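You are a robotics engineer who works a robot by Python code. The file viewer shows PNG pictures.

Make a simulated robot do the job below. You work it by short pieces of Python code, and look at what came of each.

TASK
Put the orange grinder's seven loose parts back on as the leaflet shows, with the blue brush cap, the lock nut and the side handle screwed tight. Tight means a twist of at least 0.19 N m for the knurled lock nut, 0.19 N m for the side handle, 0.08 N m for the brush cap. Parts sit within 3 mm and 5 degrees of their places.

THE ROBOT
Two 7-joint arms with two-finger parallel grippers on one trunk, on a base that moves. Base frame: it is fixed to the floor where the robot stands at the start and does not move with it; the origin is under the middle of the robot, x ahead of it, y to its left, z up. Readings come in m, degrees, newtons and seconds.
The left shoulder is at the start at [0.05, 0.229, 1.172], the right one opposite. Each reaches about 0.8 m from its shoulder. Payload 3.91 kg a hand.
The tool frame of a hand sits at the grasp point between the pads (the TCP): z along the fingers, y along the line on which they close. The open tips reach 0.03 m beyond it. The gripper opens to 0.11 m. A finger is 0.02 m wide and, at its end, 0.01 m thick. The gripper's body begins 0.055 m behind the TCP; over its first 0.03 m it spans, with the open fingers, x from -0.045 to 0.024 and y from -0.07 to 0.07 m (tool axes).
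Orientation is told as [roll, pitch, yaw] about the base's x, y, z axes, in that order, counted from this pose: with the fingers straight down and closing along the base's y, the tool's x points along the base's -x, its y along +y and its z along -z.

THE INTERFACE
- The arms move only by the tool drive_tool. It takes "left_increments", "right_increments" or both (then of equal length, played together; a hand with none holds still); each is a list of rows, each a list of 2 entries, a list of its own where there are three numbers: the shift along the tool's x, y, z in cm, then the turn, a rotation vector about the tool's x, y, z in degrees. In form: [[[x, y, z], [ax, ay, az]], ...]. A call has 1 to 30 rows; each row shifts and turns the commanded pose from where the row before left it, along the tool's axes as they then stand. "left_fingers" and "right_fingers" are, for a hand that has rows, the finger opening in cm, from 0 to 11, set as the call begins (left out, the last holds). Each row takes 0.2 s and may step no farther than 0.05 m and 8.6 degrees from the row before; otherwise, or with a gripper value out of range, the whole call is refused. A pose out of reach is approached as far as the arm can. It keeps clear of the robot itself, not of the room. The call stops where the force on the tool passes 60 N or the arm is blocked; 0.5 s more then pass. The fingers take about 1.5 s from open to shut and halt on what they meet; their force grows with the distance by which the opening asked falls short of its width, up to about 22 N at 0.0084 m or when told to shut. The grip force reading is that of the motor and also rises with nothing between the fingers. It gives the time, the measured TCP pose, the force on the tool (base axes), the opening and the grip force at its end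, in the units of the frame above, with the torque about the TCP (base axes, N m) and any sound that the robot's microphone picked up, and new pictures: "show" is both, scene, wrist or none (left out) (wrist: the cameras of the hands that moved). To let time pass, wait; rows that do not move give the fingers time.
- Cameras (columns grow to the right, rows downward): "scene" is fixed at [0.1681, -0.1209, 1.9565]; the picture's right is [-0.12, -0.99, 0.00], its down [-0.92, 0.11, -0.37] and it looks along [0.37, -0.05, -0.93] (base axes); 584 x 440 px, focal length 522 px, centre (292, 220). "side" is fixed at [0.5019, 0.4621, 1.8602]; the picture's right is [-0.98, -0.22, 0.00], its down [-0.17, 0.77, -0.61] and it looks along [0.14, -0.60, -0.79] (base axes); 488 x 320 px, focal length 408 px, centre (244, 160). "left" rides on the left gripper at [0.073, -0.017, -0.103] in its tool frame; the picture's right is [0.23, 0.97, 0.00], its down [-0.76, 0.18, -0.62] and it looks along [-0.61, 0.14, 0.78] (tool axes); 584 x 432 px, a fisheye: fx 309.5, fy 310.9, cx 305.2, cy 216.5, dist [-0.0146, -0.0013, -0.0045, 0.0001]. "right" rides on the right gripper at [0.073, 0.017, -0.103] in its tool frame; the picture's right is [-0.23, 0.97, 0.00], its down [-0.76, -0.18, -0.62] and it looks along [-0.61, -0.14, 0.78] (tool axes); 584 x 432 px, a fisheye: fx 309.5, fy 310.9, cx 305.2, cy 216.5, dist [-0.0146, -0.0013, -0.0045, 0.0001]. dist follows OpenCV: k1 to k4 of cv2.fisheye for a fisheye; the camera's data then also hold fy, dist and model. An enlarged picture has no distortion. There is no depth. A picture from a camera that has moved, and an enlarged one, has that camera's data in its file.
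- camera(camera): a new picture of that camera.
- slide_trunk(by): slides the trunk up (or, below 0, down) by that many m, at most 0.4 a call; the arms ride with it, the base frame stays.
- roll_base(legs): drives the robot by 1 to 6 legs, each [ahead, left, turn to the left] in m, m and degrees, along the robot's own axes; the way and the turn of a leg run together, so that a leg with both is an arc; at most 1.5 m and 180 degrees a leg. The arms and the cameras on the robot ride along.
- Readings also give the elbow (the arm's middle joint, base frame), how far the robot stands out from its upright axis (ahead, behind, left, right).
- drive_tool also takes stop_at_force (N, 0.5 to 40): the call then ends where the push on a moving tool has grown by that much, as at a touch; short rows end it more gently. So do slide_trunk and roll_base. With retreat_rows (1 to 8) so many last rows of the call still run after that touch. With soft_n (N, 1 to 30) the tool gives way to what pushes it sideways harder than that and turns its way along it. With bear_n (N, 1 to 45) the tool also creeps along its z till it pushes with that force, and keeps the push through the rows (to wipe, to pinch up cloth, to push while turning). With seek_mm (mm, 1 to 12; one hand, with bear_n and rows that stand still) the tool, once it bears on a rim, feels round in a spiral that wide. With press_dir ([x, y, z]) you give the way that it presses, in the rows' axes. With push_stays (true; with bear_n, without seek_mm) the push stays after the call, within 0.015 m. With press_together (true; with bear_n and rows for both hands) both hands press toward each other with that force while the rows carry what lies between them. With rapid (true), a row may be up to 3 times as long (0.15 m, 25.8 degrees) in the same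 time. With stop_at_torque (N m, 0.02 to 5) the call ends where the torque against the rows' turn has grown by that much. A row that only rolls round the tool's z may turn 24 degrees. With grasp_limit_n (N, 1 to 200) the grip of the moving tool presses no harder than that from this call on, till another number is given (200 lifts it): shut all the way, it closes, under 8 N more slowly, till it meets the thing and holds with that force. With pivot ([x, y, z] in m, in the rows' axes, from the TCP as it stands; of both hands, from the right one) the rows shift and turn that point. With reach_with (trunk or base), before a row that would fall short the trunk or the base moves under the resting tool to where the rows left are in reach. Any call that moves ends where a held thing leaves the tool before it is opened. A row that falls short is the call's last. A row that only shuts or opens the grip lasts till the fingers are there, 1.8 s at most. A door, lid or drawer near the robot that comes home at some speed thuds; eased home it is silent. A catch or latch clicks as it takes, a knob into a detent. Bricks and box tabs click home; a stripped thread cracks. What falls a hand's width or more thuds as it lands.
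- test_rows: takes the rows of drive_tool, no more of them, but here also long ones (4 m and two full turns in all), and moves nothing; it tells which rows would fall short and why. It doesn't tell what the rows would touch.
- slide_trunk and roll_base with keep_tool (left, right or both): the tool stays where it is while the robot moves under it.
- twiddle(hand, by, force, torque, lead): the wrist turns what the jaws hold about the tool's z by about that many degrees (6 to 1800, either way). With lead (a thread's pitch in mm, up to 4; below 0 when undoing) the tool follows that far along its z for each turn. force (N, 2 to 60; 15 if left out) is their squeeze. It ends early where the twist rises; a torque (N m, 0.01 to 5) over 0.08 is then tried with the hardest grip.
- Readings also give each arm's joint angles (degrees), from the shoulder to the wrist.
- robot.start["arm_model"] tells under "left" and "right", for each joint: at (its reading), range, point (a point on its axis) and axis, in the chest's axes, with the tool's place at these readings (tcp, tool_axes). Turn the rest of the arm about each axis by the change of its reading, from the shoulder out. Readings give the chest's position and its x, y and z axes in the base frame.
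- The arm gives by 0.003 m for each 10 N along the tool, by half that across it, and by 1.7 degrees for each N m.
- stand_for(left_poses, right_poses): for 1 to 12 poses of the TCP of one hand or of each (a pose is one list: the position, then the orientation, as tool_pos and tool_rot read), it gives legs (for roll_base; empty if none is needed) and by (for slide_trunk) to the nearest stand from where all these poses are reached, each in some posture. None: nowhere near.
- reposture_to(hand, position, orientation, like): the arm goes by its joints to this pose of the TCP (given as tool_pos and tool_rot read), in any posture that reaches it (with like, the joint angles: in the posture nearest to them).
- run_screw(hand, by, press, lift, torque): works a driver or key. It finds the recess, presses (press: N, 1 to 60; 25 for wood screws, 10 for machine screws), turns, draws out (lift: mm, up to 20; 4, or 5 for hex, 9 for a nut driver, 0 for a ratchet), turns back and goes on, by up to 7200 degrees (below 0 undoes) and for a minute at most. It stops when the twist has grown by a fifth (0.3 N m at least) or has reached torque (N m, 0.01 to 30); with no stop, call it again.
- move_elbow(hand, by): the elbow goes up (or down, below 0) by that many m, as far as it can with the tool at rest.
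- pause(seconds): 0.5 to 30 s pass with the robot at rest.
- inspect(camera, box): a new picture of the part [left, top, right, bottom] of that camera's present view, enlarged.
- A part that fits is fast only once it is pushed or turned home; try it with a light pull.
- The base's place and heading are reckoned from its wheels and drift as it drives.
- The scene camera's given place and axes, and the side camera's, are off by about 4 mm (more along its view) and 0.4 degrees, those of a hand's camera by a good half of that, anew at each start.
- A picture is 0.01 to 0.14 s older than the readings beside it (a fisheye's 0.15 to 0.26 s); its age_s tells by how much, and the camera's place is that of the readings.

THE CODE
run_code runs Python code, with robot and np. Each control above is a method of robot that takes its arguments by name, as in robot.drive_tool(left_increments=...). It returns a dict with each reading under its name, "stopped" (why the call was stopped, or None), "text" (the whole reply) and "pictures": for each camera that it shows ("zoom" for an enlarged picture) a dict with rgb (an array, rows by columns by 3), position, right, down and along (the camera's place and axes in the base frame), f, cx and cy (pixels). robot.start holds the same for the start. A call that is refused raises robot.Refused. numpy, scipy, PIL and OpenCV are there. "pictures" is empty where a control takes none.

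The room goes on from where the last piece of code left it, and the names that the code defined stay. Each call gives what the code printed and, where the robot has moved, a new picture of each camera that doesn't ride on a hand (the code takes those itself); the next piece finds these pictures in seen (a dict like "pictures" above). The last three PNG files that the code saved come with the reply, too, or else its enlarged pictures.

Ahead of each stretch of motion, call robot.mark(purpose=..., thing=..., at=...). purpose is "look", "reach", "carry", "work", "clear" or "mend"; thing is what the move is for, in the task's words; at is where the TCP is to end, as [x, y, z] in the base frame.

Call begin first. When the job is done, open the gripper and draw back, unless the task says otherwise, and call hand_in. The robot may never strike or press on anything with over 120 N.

Request:
begin()

```text
The code runs in /workdir/runs/start0.
time_s: 0.0
left_tool_pos: [0.4167, -0.0192, 1.1909]
left_tool_rot: [-0.1, 0.1, -0.1]
left_wrist_force: [-0.5, -1.3, -0.9]
left_wrist_torque: [0.02, 0.03, -0.01]
left_gripper_width: 0.1097
left_grip_force: 0.0
left_joint angles: [115.6, 9.1, -84.6, 81.3, 114.1, -102.4, 76.1]
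left_elbow: [0.3281, 0.2581, 1.3091]
right_tool_pos: [0.2722, -0.3949, 1.2095]
right_tool_rot: [-0.1, 0.0, -0.1]
right_wrist_force: [0.9, -0.4, -0.6]
right_wrist_torque: [0.01, 0.0, 0.02]
right_gripper_width: 0.11
right_grip_force: 0.1
right_joint angles: [24.2, 111.6, 8.9, 115.8, 124.7, -109.7, 29.0]
right_elbow: [0.019, -0.5155, 1.2873]
trunk travel left (down, up): [-0.392, 0.111]
robot x, y, heading: [0.0005, -0.0015, 0.1]
stands out: [0.461, 0.295, 0.318, 0.587]
chest position: [0.0005, -0.0006, 1.1725]
chest axes: [[1.0, 0.0, 0.0], [0.0, 1.0, 0.0], [0.0, 0.0, 1.0]]
at 0 s; pictures: scene, side
```

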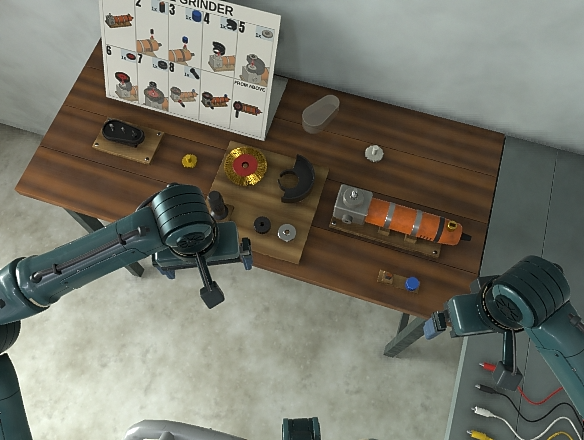

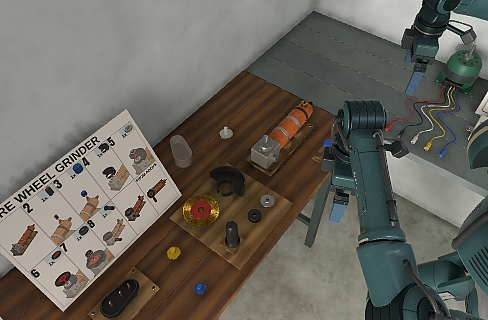

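```python
from PIL import Image
def insp(cam, box, name):
    r = robot.inspect(camera=cam, box=box)
    p = r['pictures']['zoom']
    Image.fromarray(p['rgb']).save(name)
    return p
Z={}
Z['l1']=insp('scene',[95,0,285,145],'l1.png')
Z['l2']=insp('side',[0,105,190,315],'l2.png')
print({k:(v if k!='rgb' else v.shape) for k,v in Z['l1'].items()})
print(robot.start.keys())
print(robot.start['arm_model'])
```

```text
{'position': array([ 0.1681, -0.1209,  1.9565]), 'right': array([-0.123 , -0.9924,  0.    ]), 'down': array([-0.9201,  0.114 , -0.3748]), 'along': array([ 0.372 , -0.0461, -0.9271]), 'f': 1583.4, 'cx': 601.5, 'cy': 667.6, 'age_s': 0.065, 'rgb': (440, 584, 3)}
dict_keys(['stopped', 'text', 'time_s', 'left_tool_pos', 'left_tool_rot', 'left_wrist_force', 'left_wrist_torque', 'left_gripper_width', 'left_grip_force', 'left_joint angles', 'left_elbow', 'right_tool_pos', 'right_tool_rot', 'right_wrist_force', 'right_wrist_torque', 'right_gripper_width', 'right_grip_force', 'right_joint angles', 'right_elbow', 'trunk travel left (down, up)', 'robot x, y, heading', 'stands out', 'chest position', 'chest axes', 'pictures', 'arm_model'])
{'left': {'at': [115.59, 9.11, -84.64, 81.28, 114.08, -102.42, 76.06], 'range': [[-66.0, 170.0], [-23.0, 147.0], [-147.0, 147.0], [2.0, 144.0], [-164.0, 164.0], [-115.0, 115.0], [-172.0, 172.0]], 'point': [[0.05, 0.1646, 0.0], [0.05, 0.229, 0.0], [0.1328, 0.2437, 0.0397], [0.3281, 0.2584, 0.1352], [0.368, 0.1735, 0.1639], [0.4161, -0.0198, 0.2078], [0.4161, -0.0198, 0.1528]], 'axis': [[0.0, -1.0, 0.0], [-0.4319, 0.0, 0.9019], [-0.8906, -0.1583, -0.4264], [0.4433, -0.0923, -0.8916], [-0.2355, 0.9477, -0.2152], [-0.9705, -0.2412, 0.0], [0.0, 0.0001, 1.0]], 'slides': [False, False, False, False, False, False, False], 'tcp': [0.4161, -0.0198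, 0.0178], 'tool_axes': [[-1.0, -0.0002, 0.0], [-0.0002, 1.0, -0.0001], [0.0, -0.0001, -1.0]]}, 'right': {'at': [24.2, 111.6, 8.94, 115.78, 124.71, -109.67, 29.04], 'range': [[-66.0, 170.0], [-23.0, 147.0], [-147.0, 147.0], [2.0, 144.0], [-164.0, 164.0], [-115.0, 115.0], [-172.0, 172.0]], 'point': [[0.05, -0.1646, 0.0], [0.05, -0.229, 0.0], [0.036, -0.3155, 0.0312], [0.0201, -0.5161, 0.1148], [0.1037, -0.4886, 0.1579], [0.2718, -0.3956, 0.2267], [0.2718, -0.3955, 0.1717]], 'axis': [[0.0, -1.0, 0.0], [-0.9121, 0.0, -0.4099], [-0.1509, -0.9298, 0.3358], [-0.5182, 0.3637, 0.7741], [0.8237, 0.4559, 0.3372], [0.4844, -0.8749, -0.0004], [0.0003, 0.0007, -1.0]], 'slides': [False, False, False, False, False, False, False], 'tcp': [0.2718, -0.3954, 0.0367], 'tool_axes': [[-1.0, 0.0012, -0.0003], [0.0012, 1.0, 0.0007], [0.0003, 0.0007, -1.0]]}}
at 0 s; pictures: l1.png, l2.png
```

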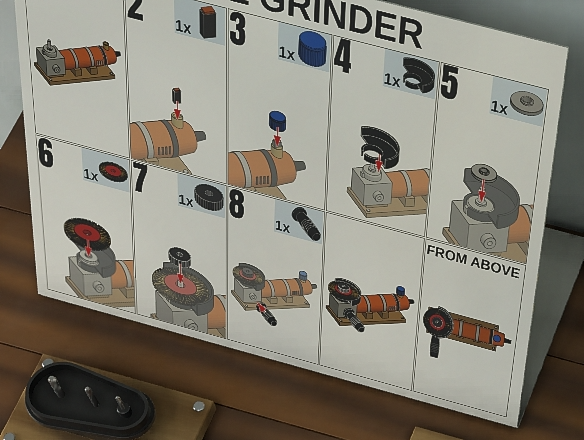

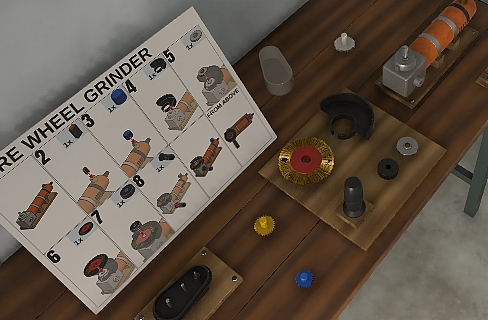

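```python
def big(p,name,s=2):
    im=Image.fromarray(p['rgb']); im=im.resize((im.width*s,im.height*s),Image.LANCZOS); im.save(name)
def insp(cam, box, name=None, s=2):
    r = robot.inspect(camera=cam, box=box)
    p = r['pictures']['zoom']
    if name: big(p,name,s)
    return p
insp('scene',[100,0,190,68],'a.png')
insp('scene',[190,10,280,85],'b.png')
insp('scene',[100,42,190,115],'c.png')
```

```text
at 0 s; pictures: a.png, b.png, c.png
```

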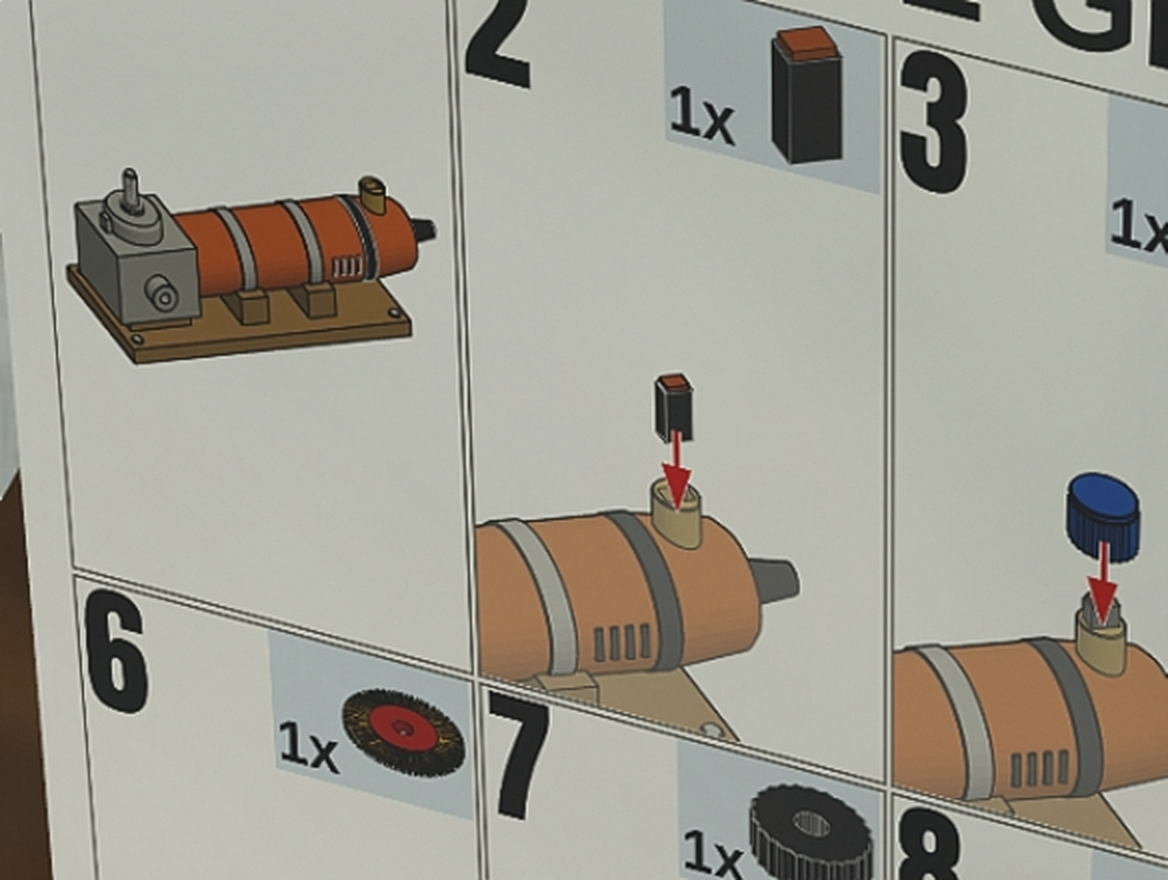

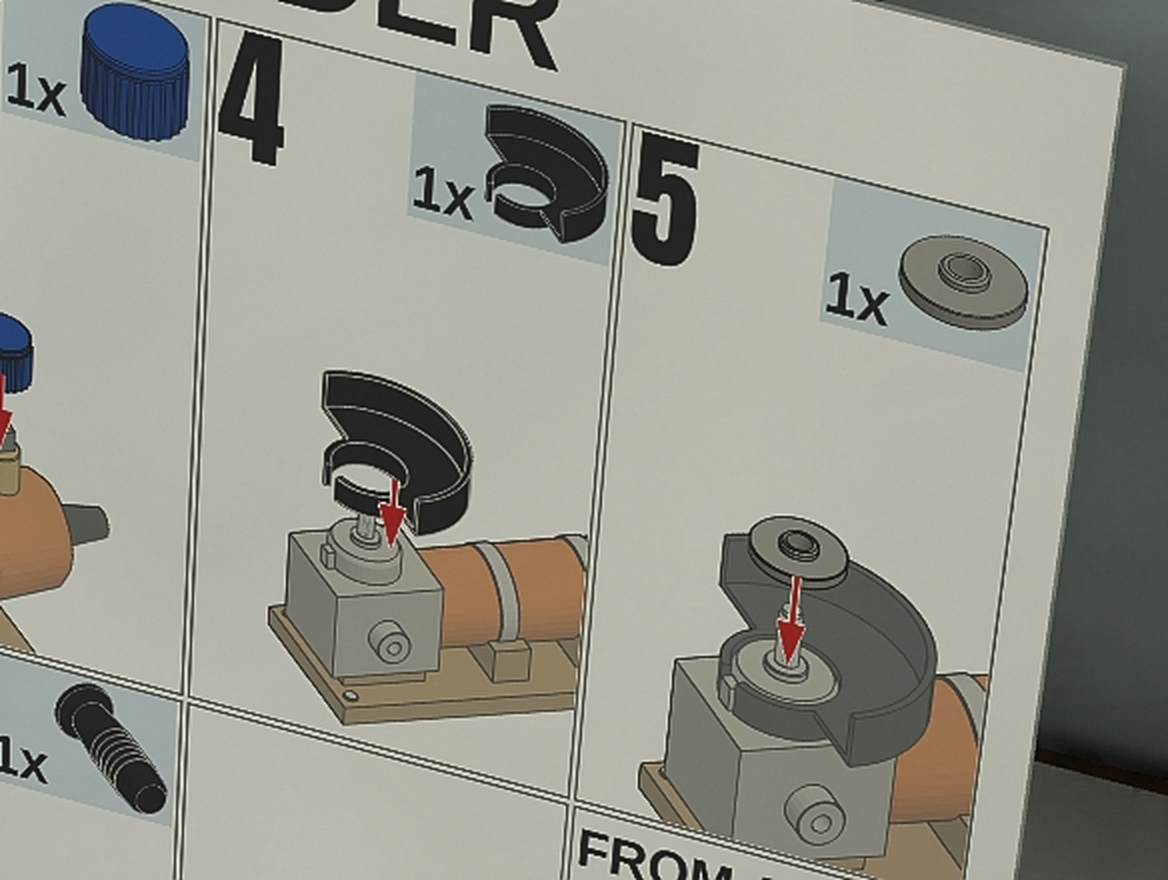

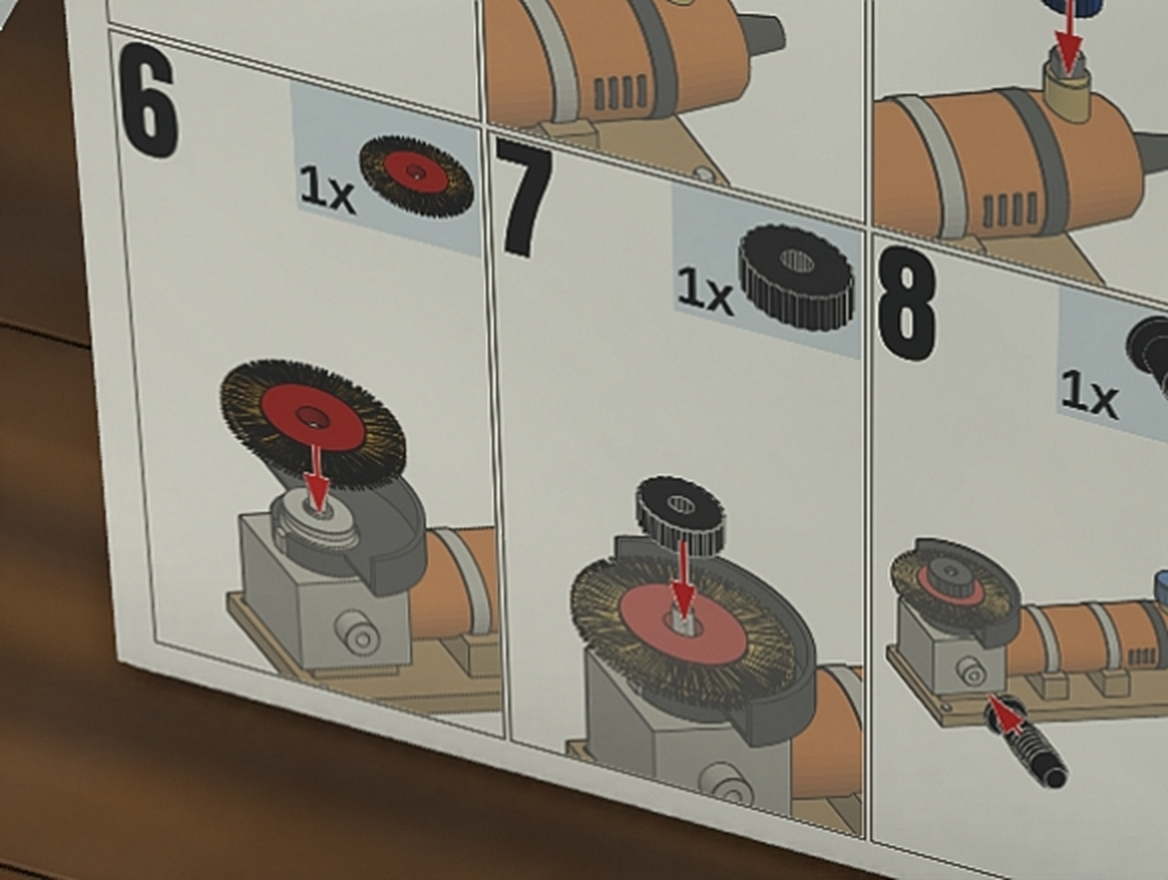

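```python
insp('scene',[185,68,275,135],'a.png')
Z['g']=insp('scene',[325,170,480,300],'b.png')
Z['p']=insp('scene',[200,135,335,260],'c.png')
```

```text
at 0 s; pictures: a.png, b.png, c.png
```

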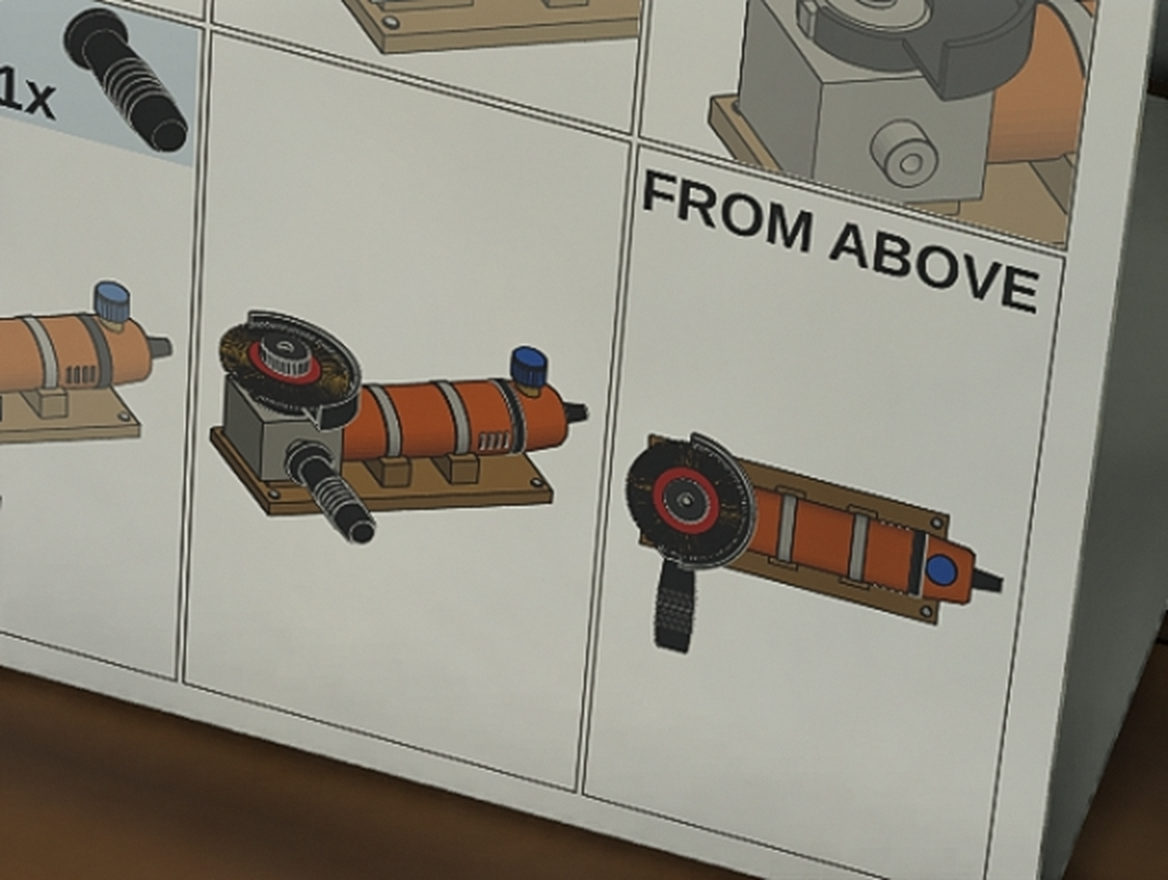

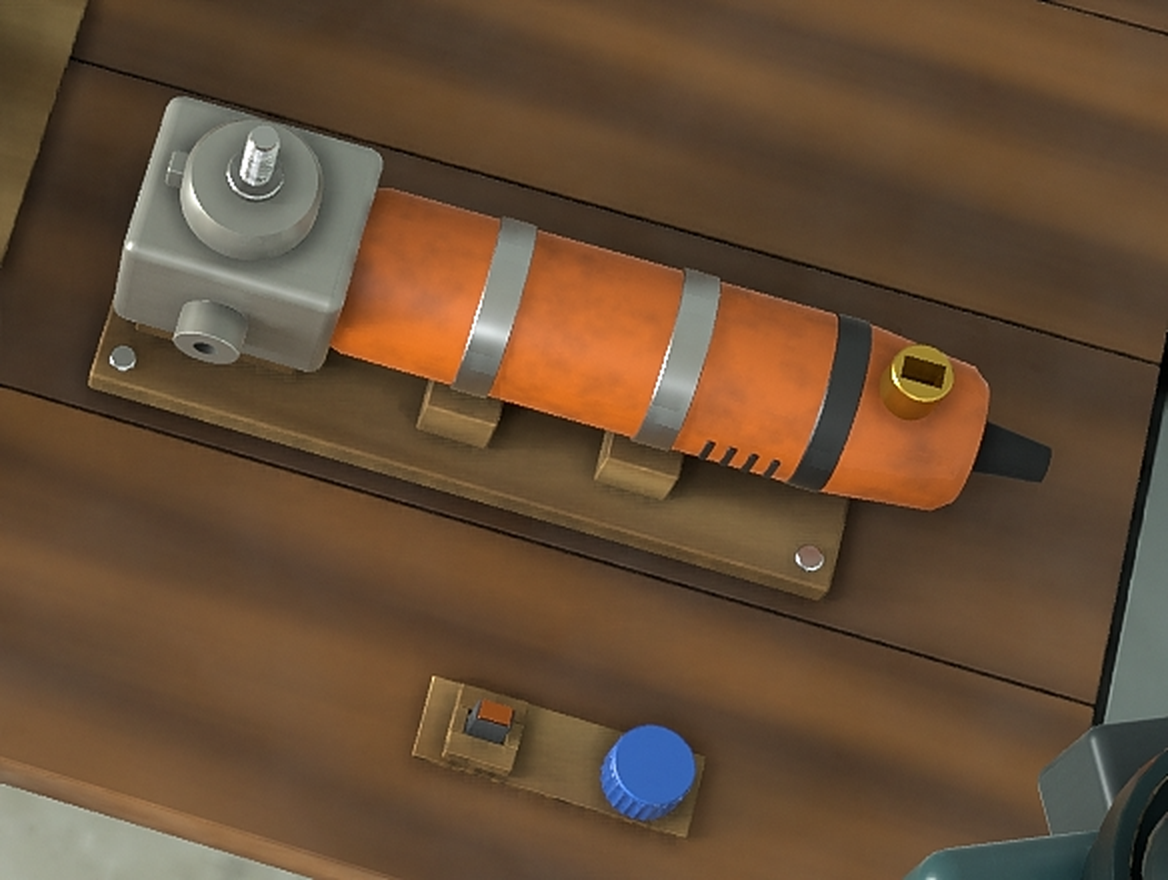

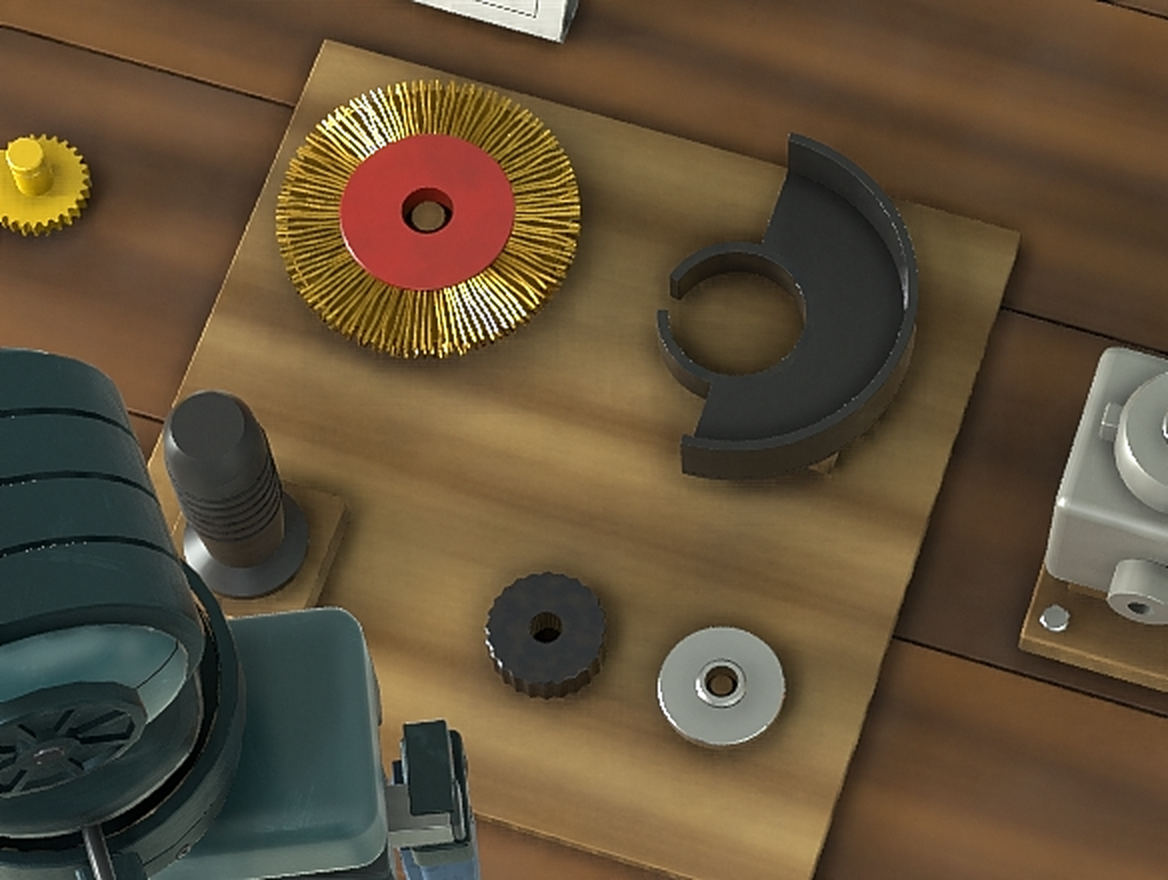

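```python
Z['s_g']=insp('side',[240,95,345,185],'a.png')
Z['s_p']=insp('side',[165,155,300,275],'b.png')
Z['s_h']=insp('side',[235,125,316,178],'c.png')
for k in Z: print(k, Z[k]['f'],Z[k]['cx'],Z[k]['cy'],Z[k]['rgb'].shape)
```

```text
l1 1583.4 601.5 667.6 (440, 584, 3)
l2 622.1 371.8 83.8 (320, 488, 3)
g 1766.1 -82.0 169.2 (440, 584, 3)
p 1836.8 378.2 299.2 (440, 584, 3)
s_g 1451.5 71.6 231.1 (320, 488, 3)
s_p 1088.6 274.7 13.3 (320, 488, 3)
s_h 2459.5 54.2 211.2 (320, 488, 3)
at 0 s; pictures: a.png, b.png, c.png
```

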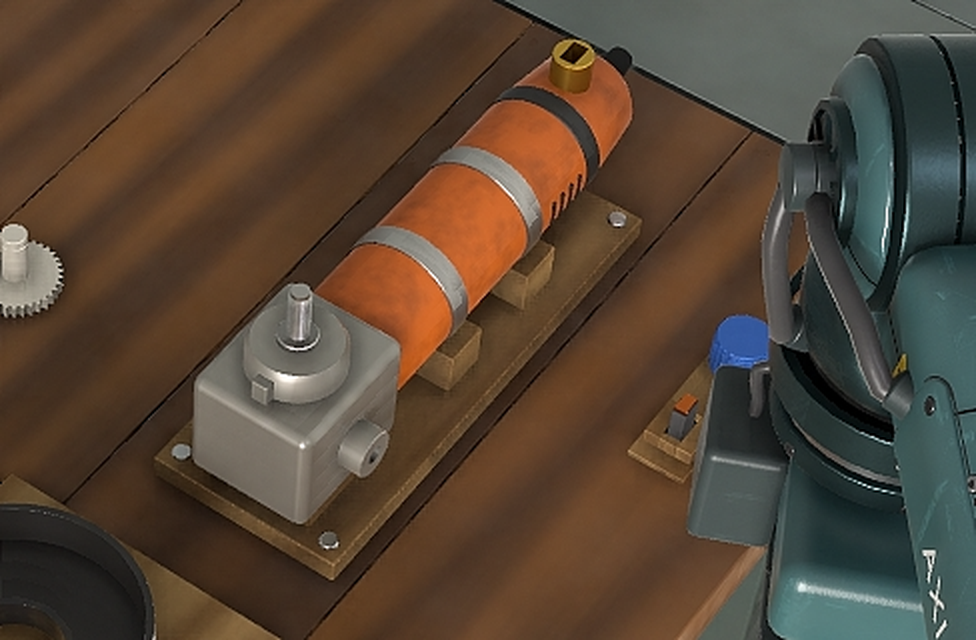

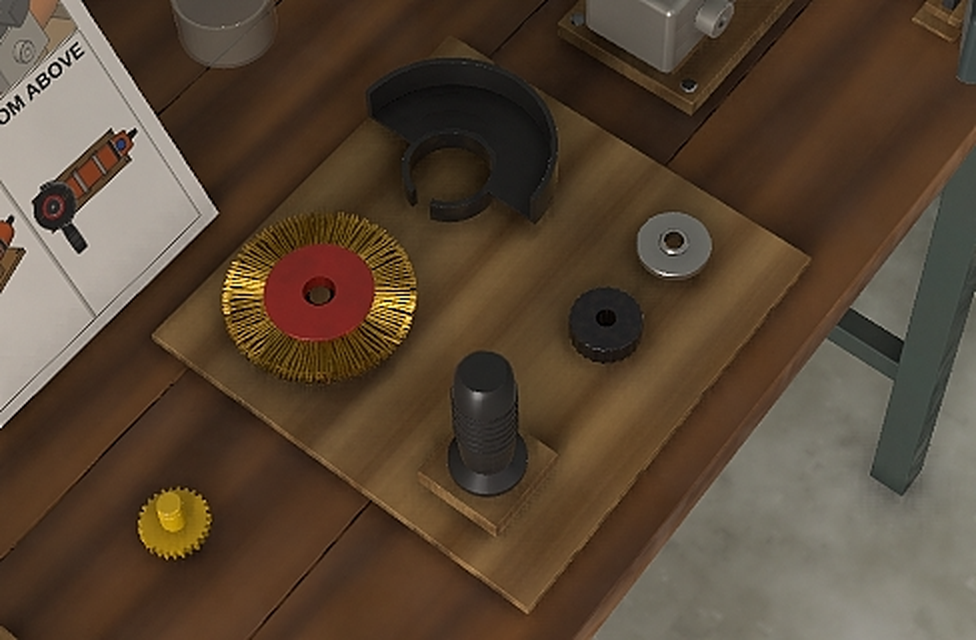

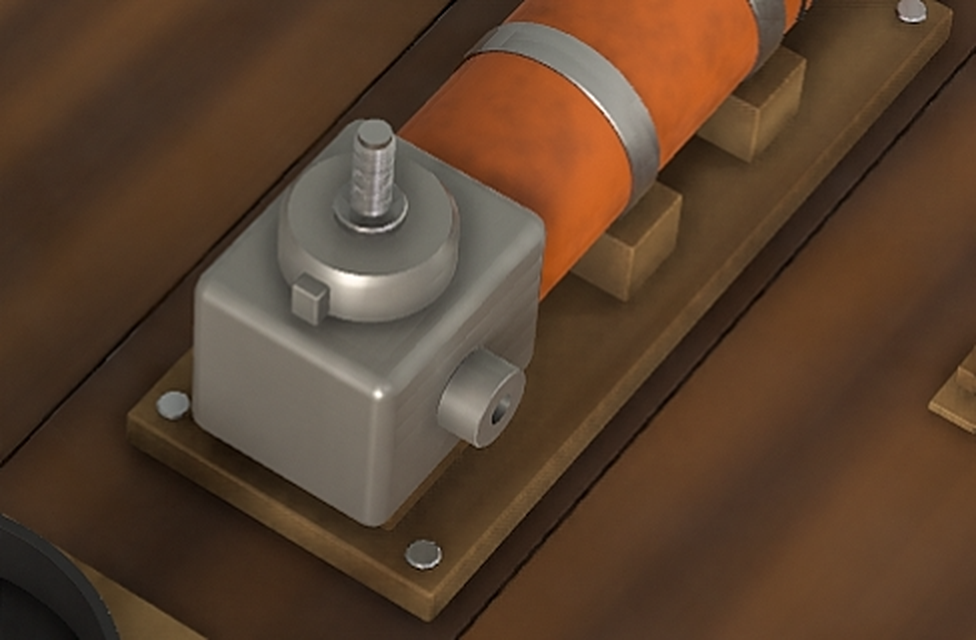

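```python
def cam(c,name=None,s=2):
    r=robot.camera(camera=c)
    p=r['pictures'][c]
    if name: big(p,name,s)
    return p
Z['L0']=cam('left','a.png'); Z['R0']=cam('right','b.png')
print({k:(v if k!='rgb' else v.shape) for k,v in Z['L0'].items()})
print({k:(v if k!='rgb' else v.shape) for k,v in Z['R0'].items()})
```

```text
{'position': array([ 0.3431, -0.0348,  1.2935]), 'right': array([-2.276e-01,  9.738e-01, -8.000e-04]), 'down': array([0.7609, 0.1784, 0.6238]), 'along': array([ 0.6076,  0.1414, -0.7815]), 'f': 309.5, 'cx': 305.2, 'cy': 216.5, 'fy': 310.9, 'dist': array([-0.0146, -0.0013, -0.0045,  0.0001]), 'model': 'fisheye', 'age_s': 0.24, 'rgb': (432, 584, 3)}
{'position': array([ 0.2005, -0.3801,  1.3114]), 'right': array([0.2286, 0.9735, 0.0011]), 'down': array([ 0.7606, -0.1792,  0.624 ]), 'along': array([ 0.6077, -0.1419, -0.7813]), 'f': 309.5, 'cx': 305.2, 'cy': 216.5, 'fy': 310.9, 'dist': array([-0.0146, -0.0013, -0.0045,  0.0001]), 'model': 'fisheye', 'age_s': 0.211, 'rgb': (432, 584, 3)}
at 0 s; pictures: a.png, b.png
```

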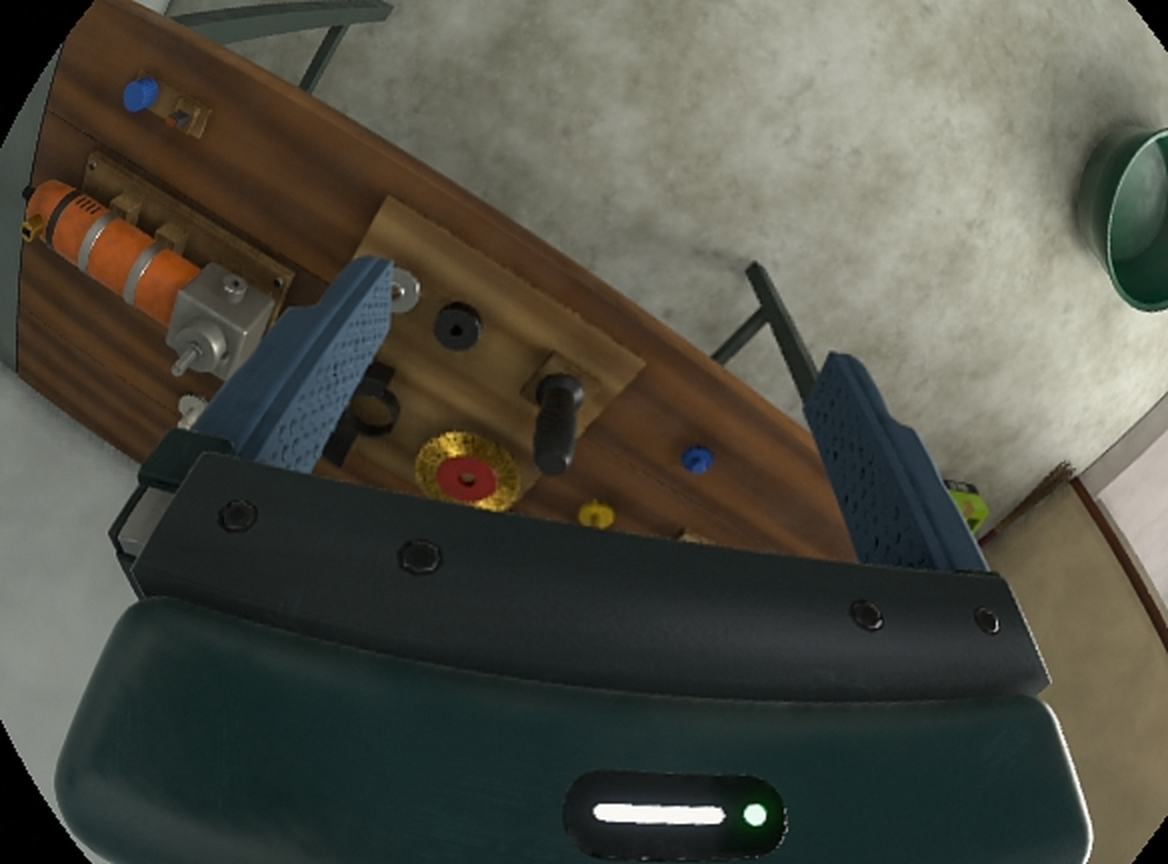

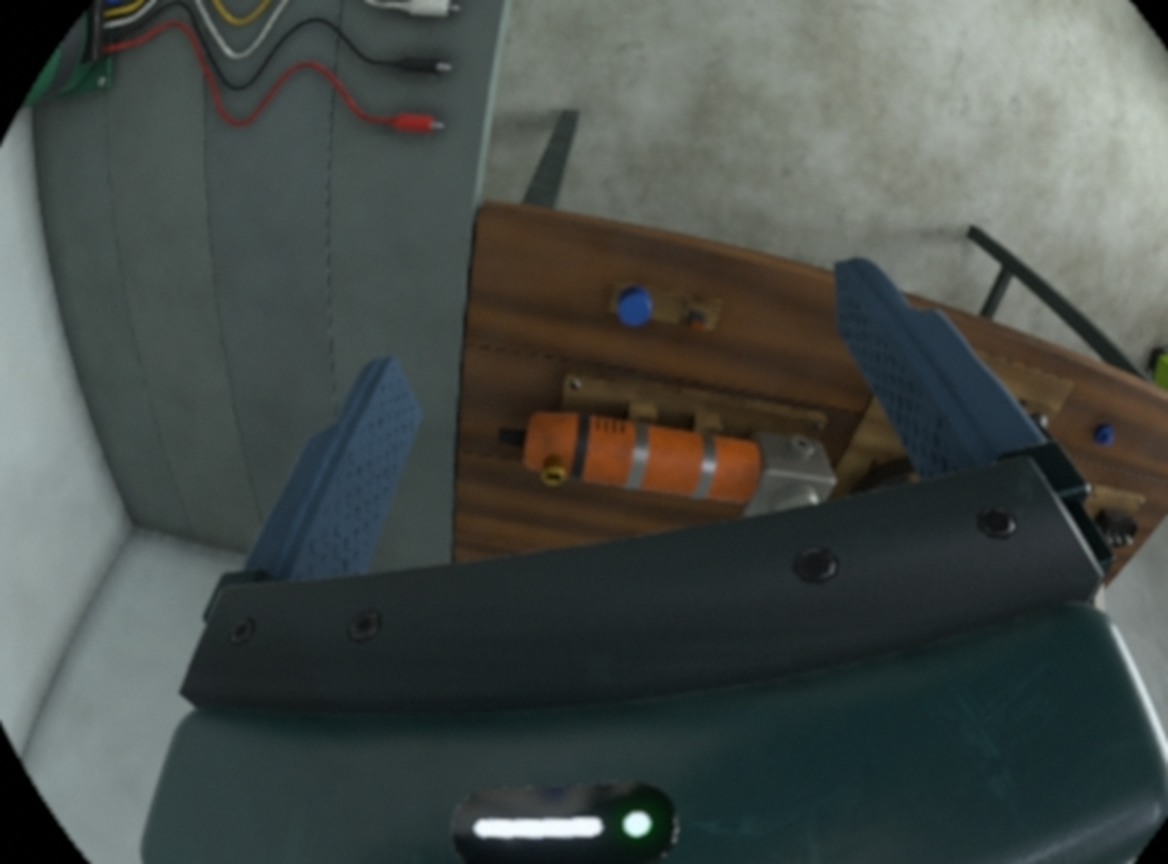

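```python
import cv2
from scipy.spatial.transform import Rotation as Rot
from scipy.optimize import least_squares
np.set_printoptions(precision=4,suppress=True,linewidth=150)
def CR(p):
    M=np.array([p['right'],p['down'],p['along']],float).T
    U,S,Vt=np.linalg.svd(M); return U@Vt
def ray(p,u,v,s=2):
    # (u,v) in the s-times enlarged picture
    u=u/s; v=v/s
    if p.get('model')=='fisheye':
        x=(u-p['cx'])/p['f']; y=(v-p['cy'])/p['fy']
        td=np.hypot(x,y); th=td; k=p['dist']
        for i in range(20): th=td/(1+k[0]*th**2+k[1]*th**4+k[2]*th**6+k[3]*th**8)
        d=np.array([x/td*np.sin(th),y/td*np.sin(th),np.cos(th)])
    else:
        d=np.array([(u-p['cx'])/p['f'],(v-p['cy'])/p.get('fy',p['f']),1.0])
    d=CR(p)@d
    return np.array(p['position'],float), d/np.linalg.norm(d)
def proj(p,X,s=2):
    X=np.atleast_2d(X); c=(X-np.array(p['position']))@CR(p)
    if p.get('model')=='fisheye':
        r=np.hypot(c[:,0],c[:,1]); th=np.arctan2(r,c[:,2]); k=p['dist']
        td=th*(1+k[0]*th**2+k[1]*th**4+k[2]*th**6+k[3]*th**8)
        u=p['cx']+p['f']*td*c[:,0]/r; v=p['cy']+p['fy']*td*c[:,1]/r
    else:
        u=p['cx']+p['f']*c[:,0]/c[:,2]; v=p['cy']+p.get('fy',p['f'])*c[:,1]/c[:,2]
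    return np.stack([u,v],1)*s
def tri(*rays):
    A=np.zeros((3,3)); b=np.zeros(3)
    for o,d in rays:
        M=np.eye(3)-np.outer(d,d); A+=M; b+=M@o
    X=np.linalg.solve(A,b)
    return X,[round(1000*np.linalg.norm(np.cross(X-o,d)),1) for o,d in rays]
def onz(r,z):
    o,d=r; return o+d*(z-o[2])/d[2]
pairs={
'spindle top':(('g',263,137),('s_g',299,291)),
'holder top':(('g',922,371),('s_g',573,53)),
'boss hole':(('g',204,347),('s_g',373,455)),
'screw1':(('g',122,357),('s_g',329,540)),
'screw2':(('g',809,557),('s_g',617,217)),
'brush top':(('g',495,713),('s_g',686,403)),
'cap top':(('g',652,766),('s_g',743,335)),
'wheel':(('p',428,210),('s_p',319,290)),
'nut':(('p',545,626),('s_p',606,317)),
'flange':(('p',721,680),('s_p',675,240)),
'handle':(('p',208,424),('s_p',486,371)),
'board c1':(('p',325,40),('s_p',152,337)),
'board c2':(('p',1020,232),('s_p',452,37)),
'guard t1':(('p',790,134),('s_p',368,93)),
'guard t2':(('p',683,438),('s_p',533,197)),
}
for k,(a,b) in pairs.items():
    print(k,*tri(ray(Z[a[0]],*a[1:]),ray(Z[b[0]],*b[1:])))
```

```text
spindle top [ 0.6111 -0.3075  0.9764] [np.float64(0.2), np.float64(0.2)]
holder top [ 0.5218 -0.5014  0.9449] [np.float64(0.3), np.float64(0.3)]
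boss hole [ 0.5733 -0.2902  0.9015] [np.float64(0.6), np.float64(0.6)]
screw1 [ 0.5862 -0.2681  0.8669] [np.float64(0.7), np.float64(0.7)]
screw2 [ 0.4894 -0.4782  0.8691] [np.float64(0.4), np.float64(0.4)]
brush top [ 0.4472 -0.3643  0.8811] [np.float64(0.6), np.float64(0.6)]
cap top [ 0.4258 -0.4112  0.8776] [np.float64(0.2), np.float64(0.2)]
wheel [ 0.7482 -0.0837  0.8833] [np.float64(0.6), np.float64(0.6)]
nut [ 0.6007 -0.1067  0.8733] [np.float64(0.9), np.float64(0.9)]
flange [ 0.5745 -0.1596  0.8756] [np.float64(1.2), np.float64(1.2)]
handle [ 0.6407 -0.0148  0.9632] [np.float64(1.5), np.float64(1.5)]
board c1 [ 0.8336 -0.0532  0.8543] [np.float64(1.1), np.float64(1.1)]
board c2 [ 0.7282 -0.2791  0.858 ] [np.float64(1.5), np.float64(1.5)]
guard t1 [ 0.7552 -0.2044  0.894 ] [np.float64(1.2), np.float64(1.2)]
guard t2 [ 0.6509 -0.1571  0.8947] [np.float64(0.6), np.float64(0.6)]
at 0 s; pictures: none, as the robot has not moved
```

```python
S0={c:robot.start['pictures'][c] for c in ('scene','side')}
SZ={'scene':(584,440),'side':(488,320),'left':(584,432),'right':(584,432)}
def zoom_at(c,X,k=6,name=None,s=2,base=None):
    if base is None:
        base=S0[c] if c in S0 else cam(c)
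    u,v=proj(base,X,1)[0]
    W,H=SZ[c]; w=W/k; h=H/k
    l=min(max(u-w/2,0),W-w); t=min(max(v-h/2,0),H-h)
    return insp(c,[int(round(l)),int(round(t)),int(round(l+w)),int(round(t+h))],name,s)
Z['c_hold']=zoom_at('scene',[0.5218,-0.5014,0.9449],6,'a.png')
Z['c_brush']=zoom_at('scene',[0.437,-0.385,0.87],6,'b.png')
Z['c_head']=zoom_at('scene',[0.605,-0.305,0.93],6,'c.png')
```

```text
at 0 s; pictures: a.png, b.png, c.png
```

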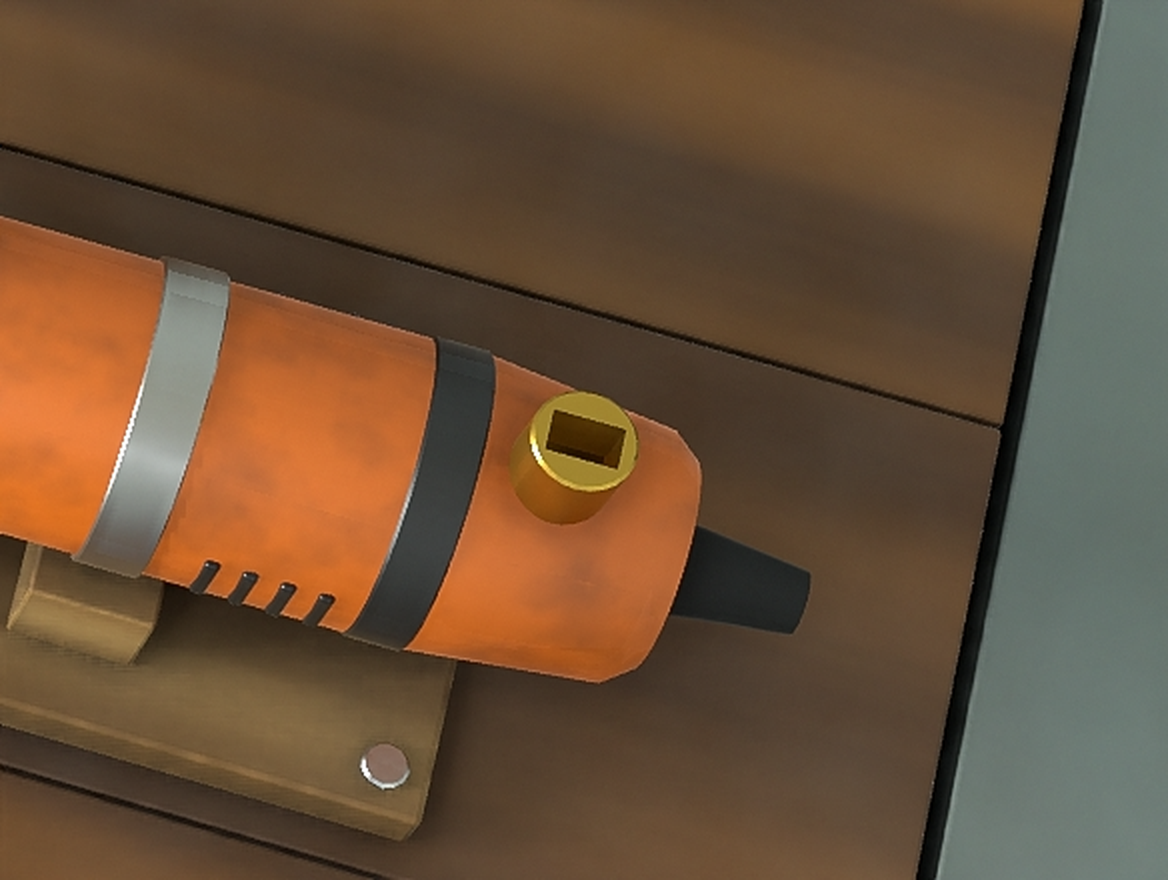

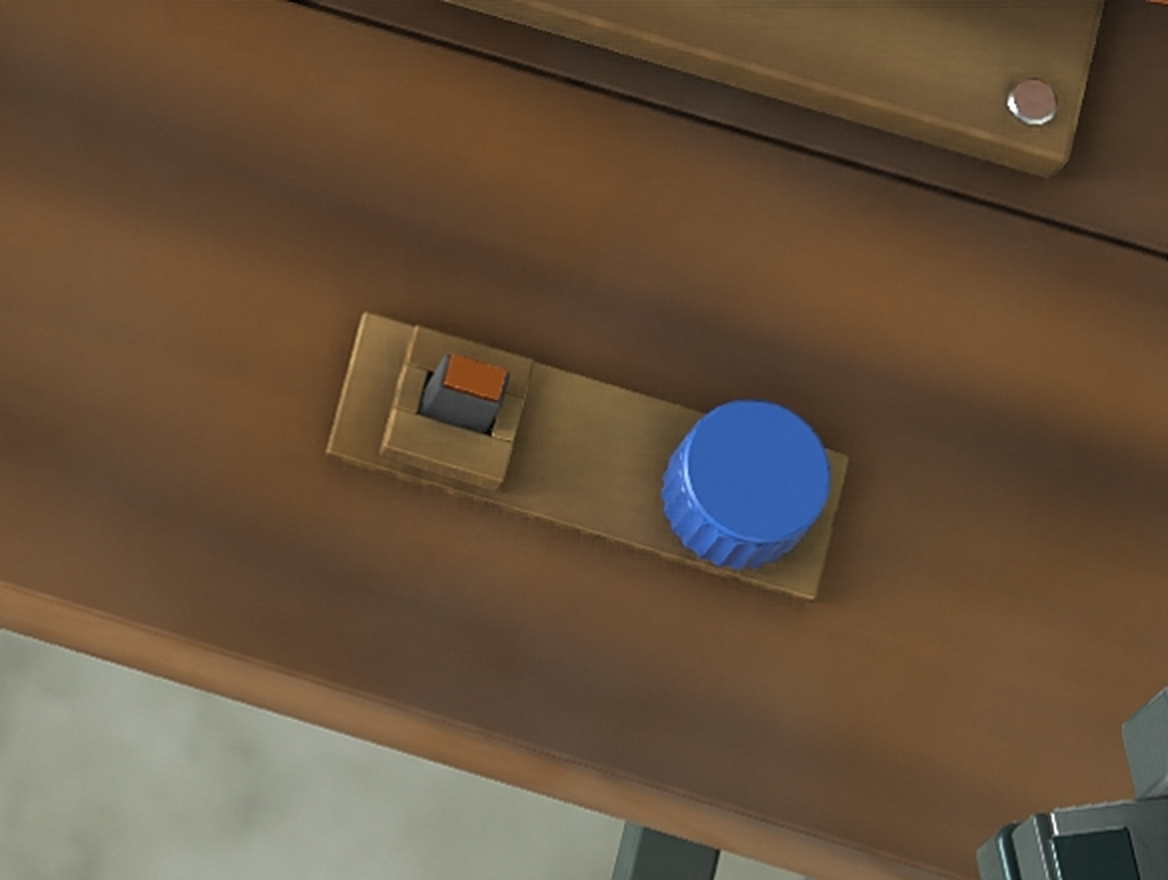

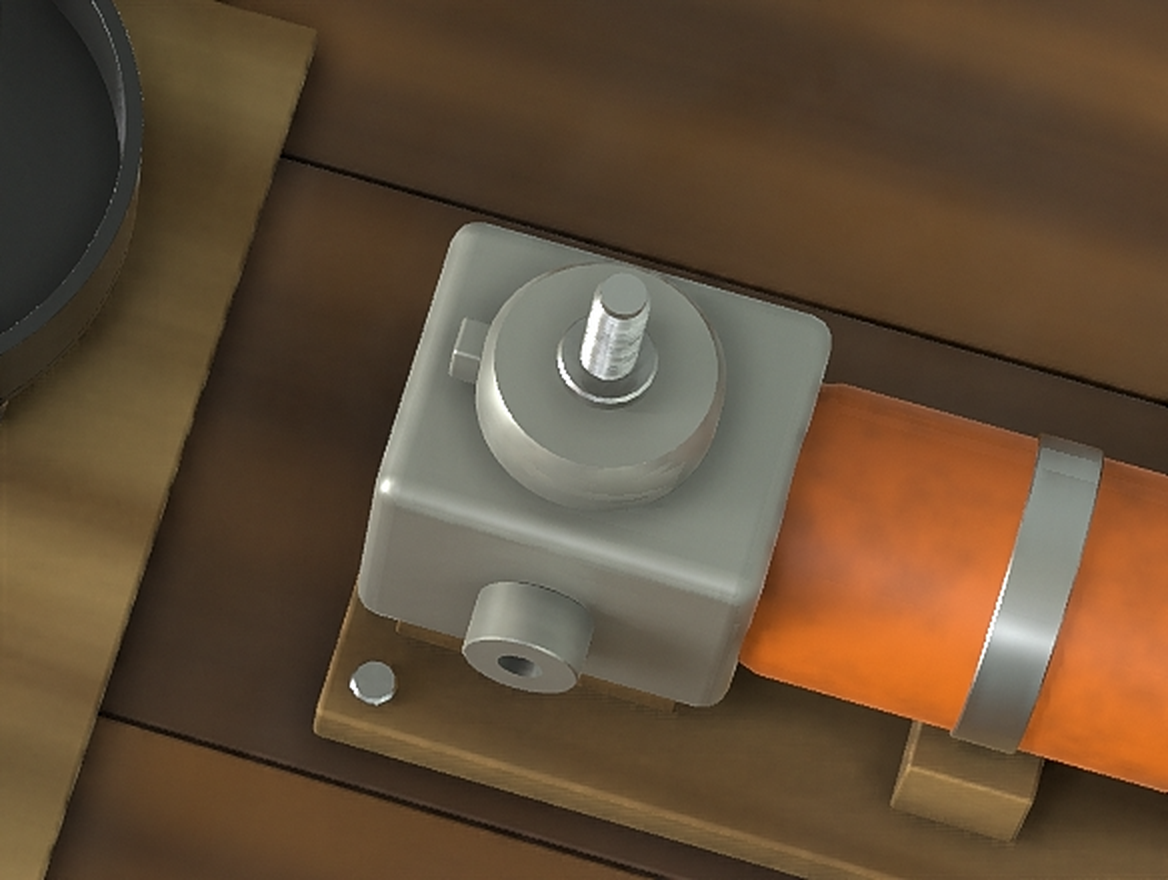

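```python
Z['r0_brush']=zoom_at('right',[0.437,-0.385,0.87],6,'a.png')
Z['r0_hold']=zoom_at('right',[0.5218,-0.5014,0.9449],5,'b.png')
Z['l0_head']=zoom_at('left',[0.605,-0.305,0.93],5,'c.png')
print({k:(v if k!='rgb' else v.shape) for k,v in Z['r0_brush'].items()})
```

```text
{'position': array([ 0.2005, -0.3801,  1.3114]), 'right': array([0.2286, 0.9735, 0.0011]), 'down': array([ 0.7606, -0.1792,  0.624 ]), 'along': array([ 0.6077, -0.1419, -0.7813]), 'f': 1766.4, 'cx': 107.1, 'cy': 646.2, 'age_s': 0.211, 'rgb': (584, 584, 3)}
at 0 s; pictures: a.png, b.png, c.png
```

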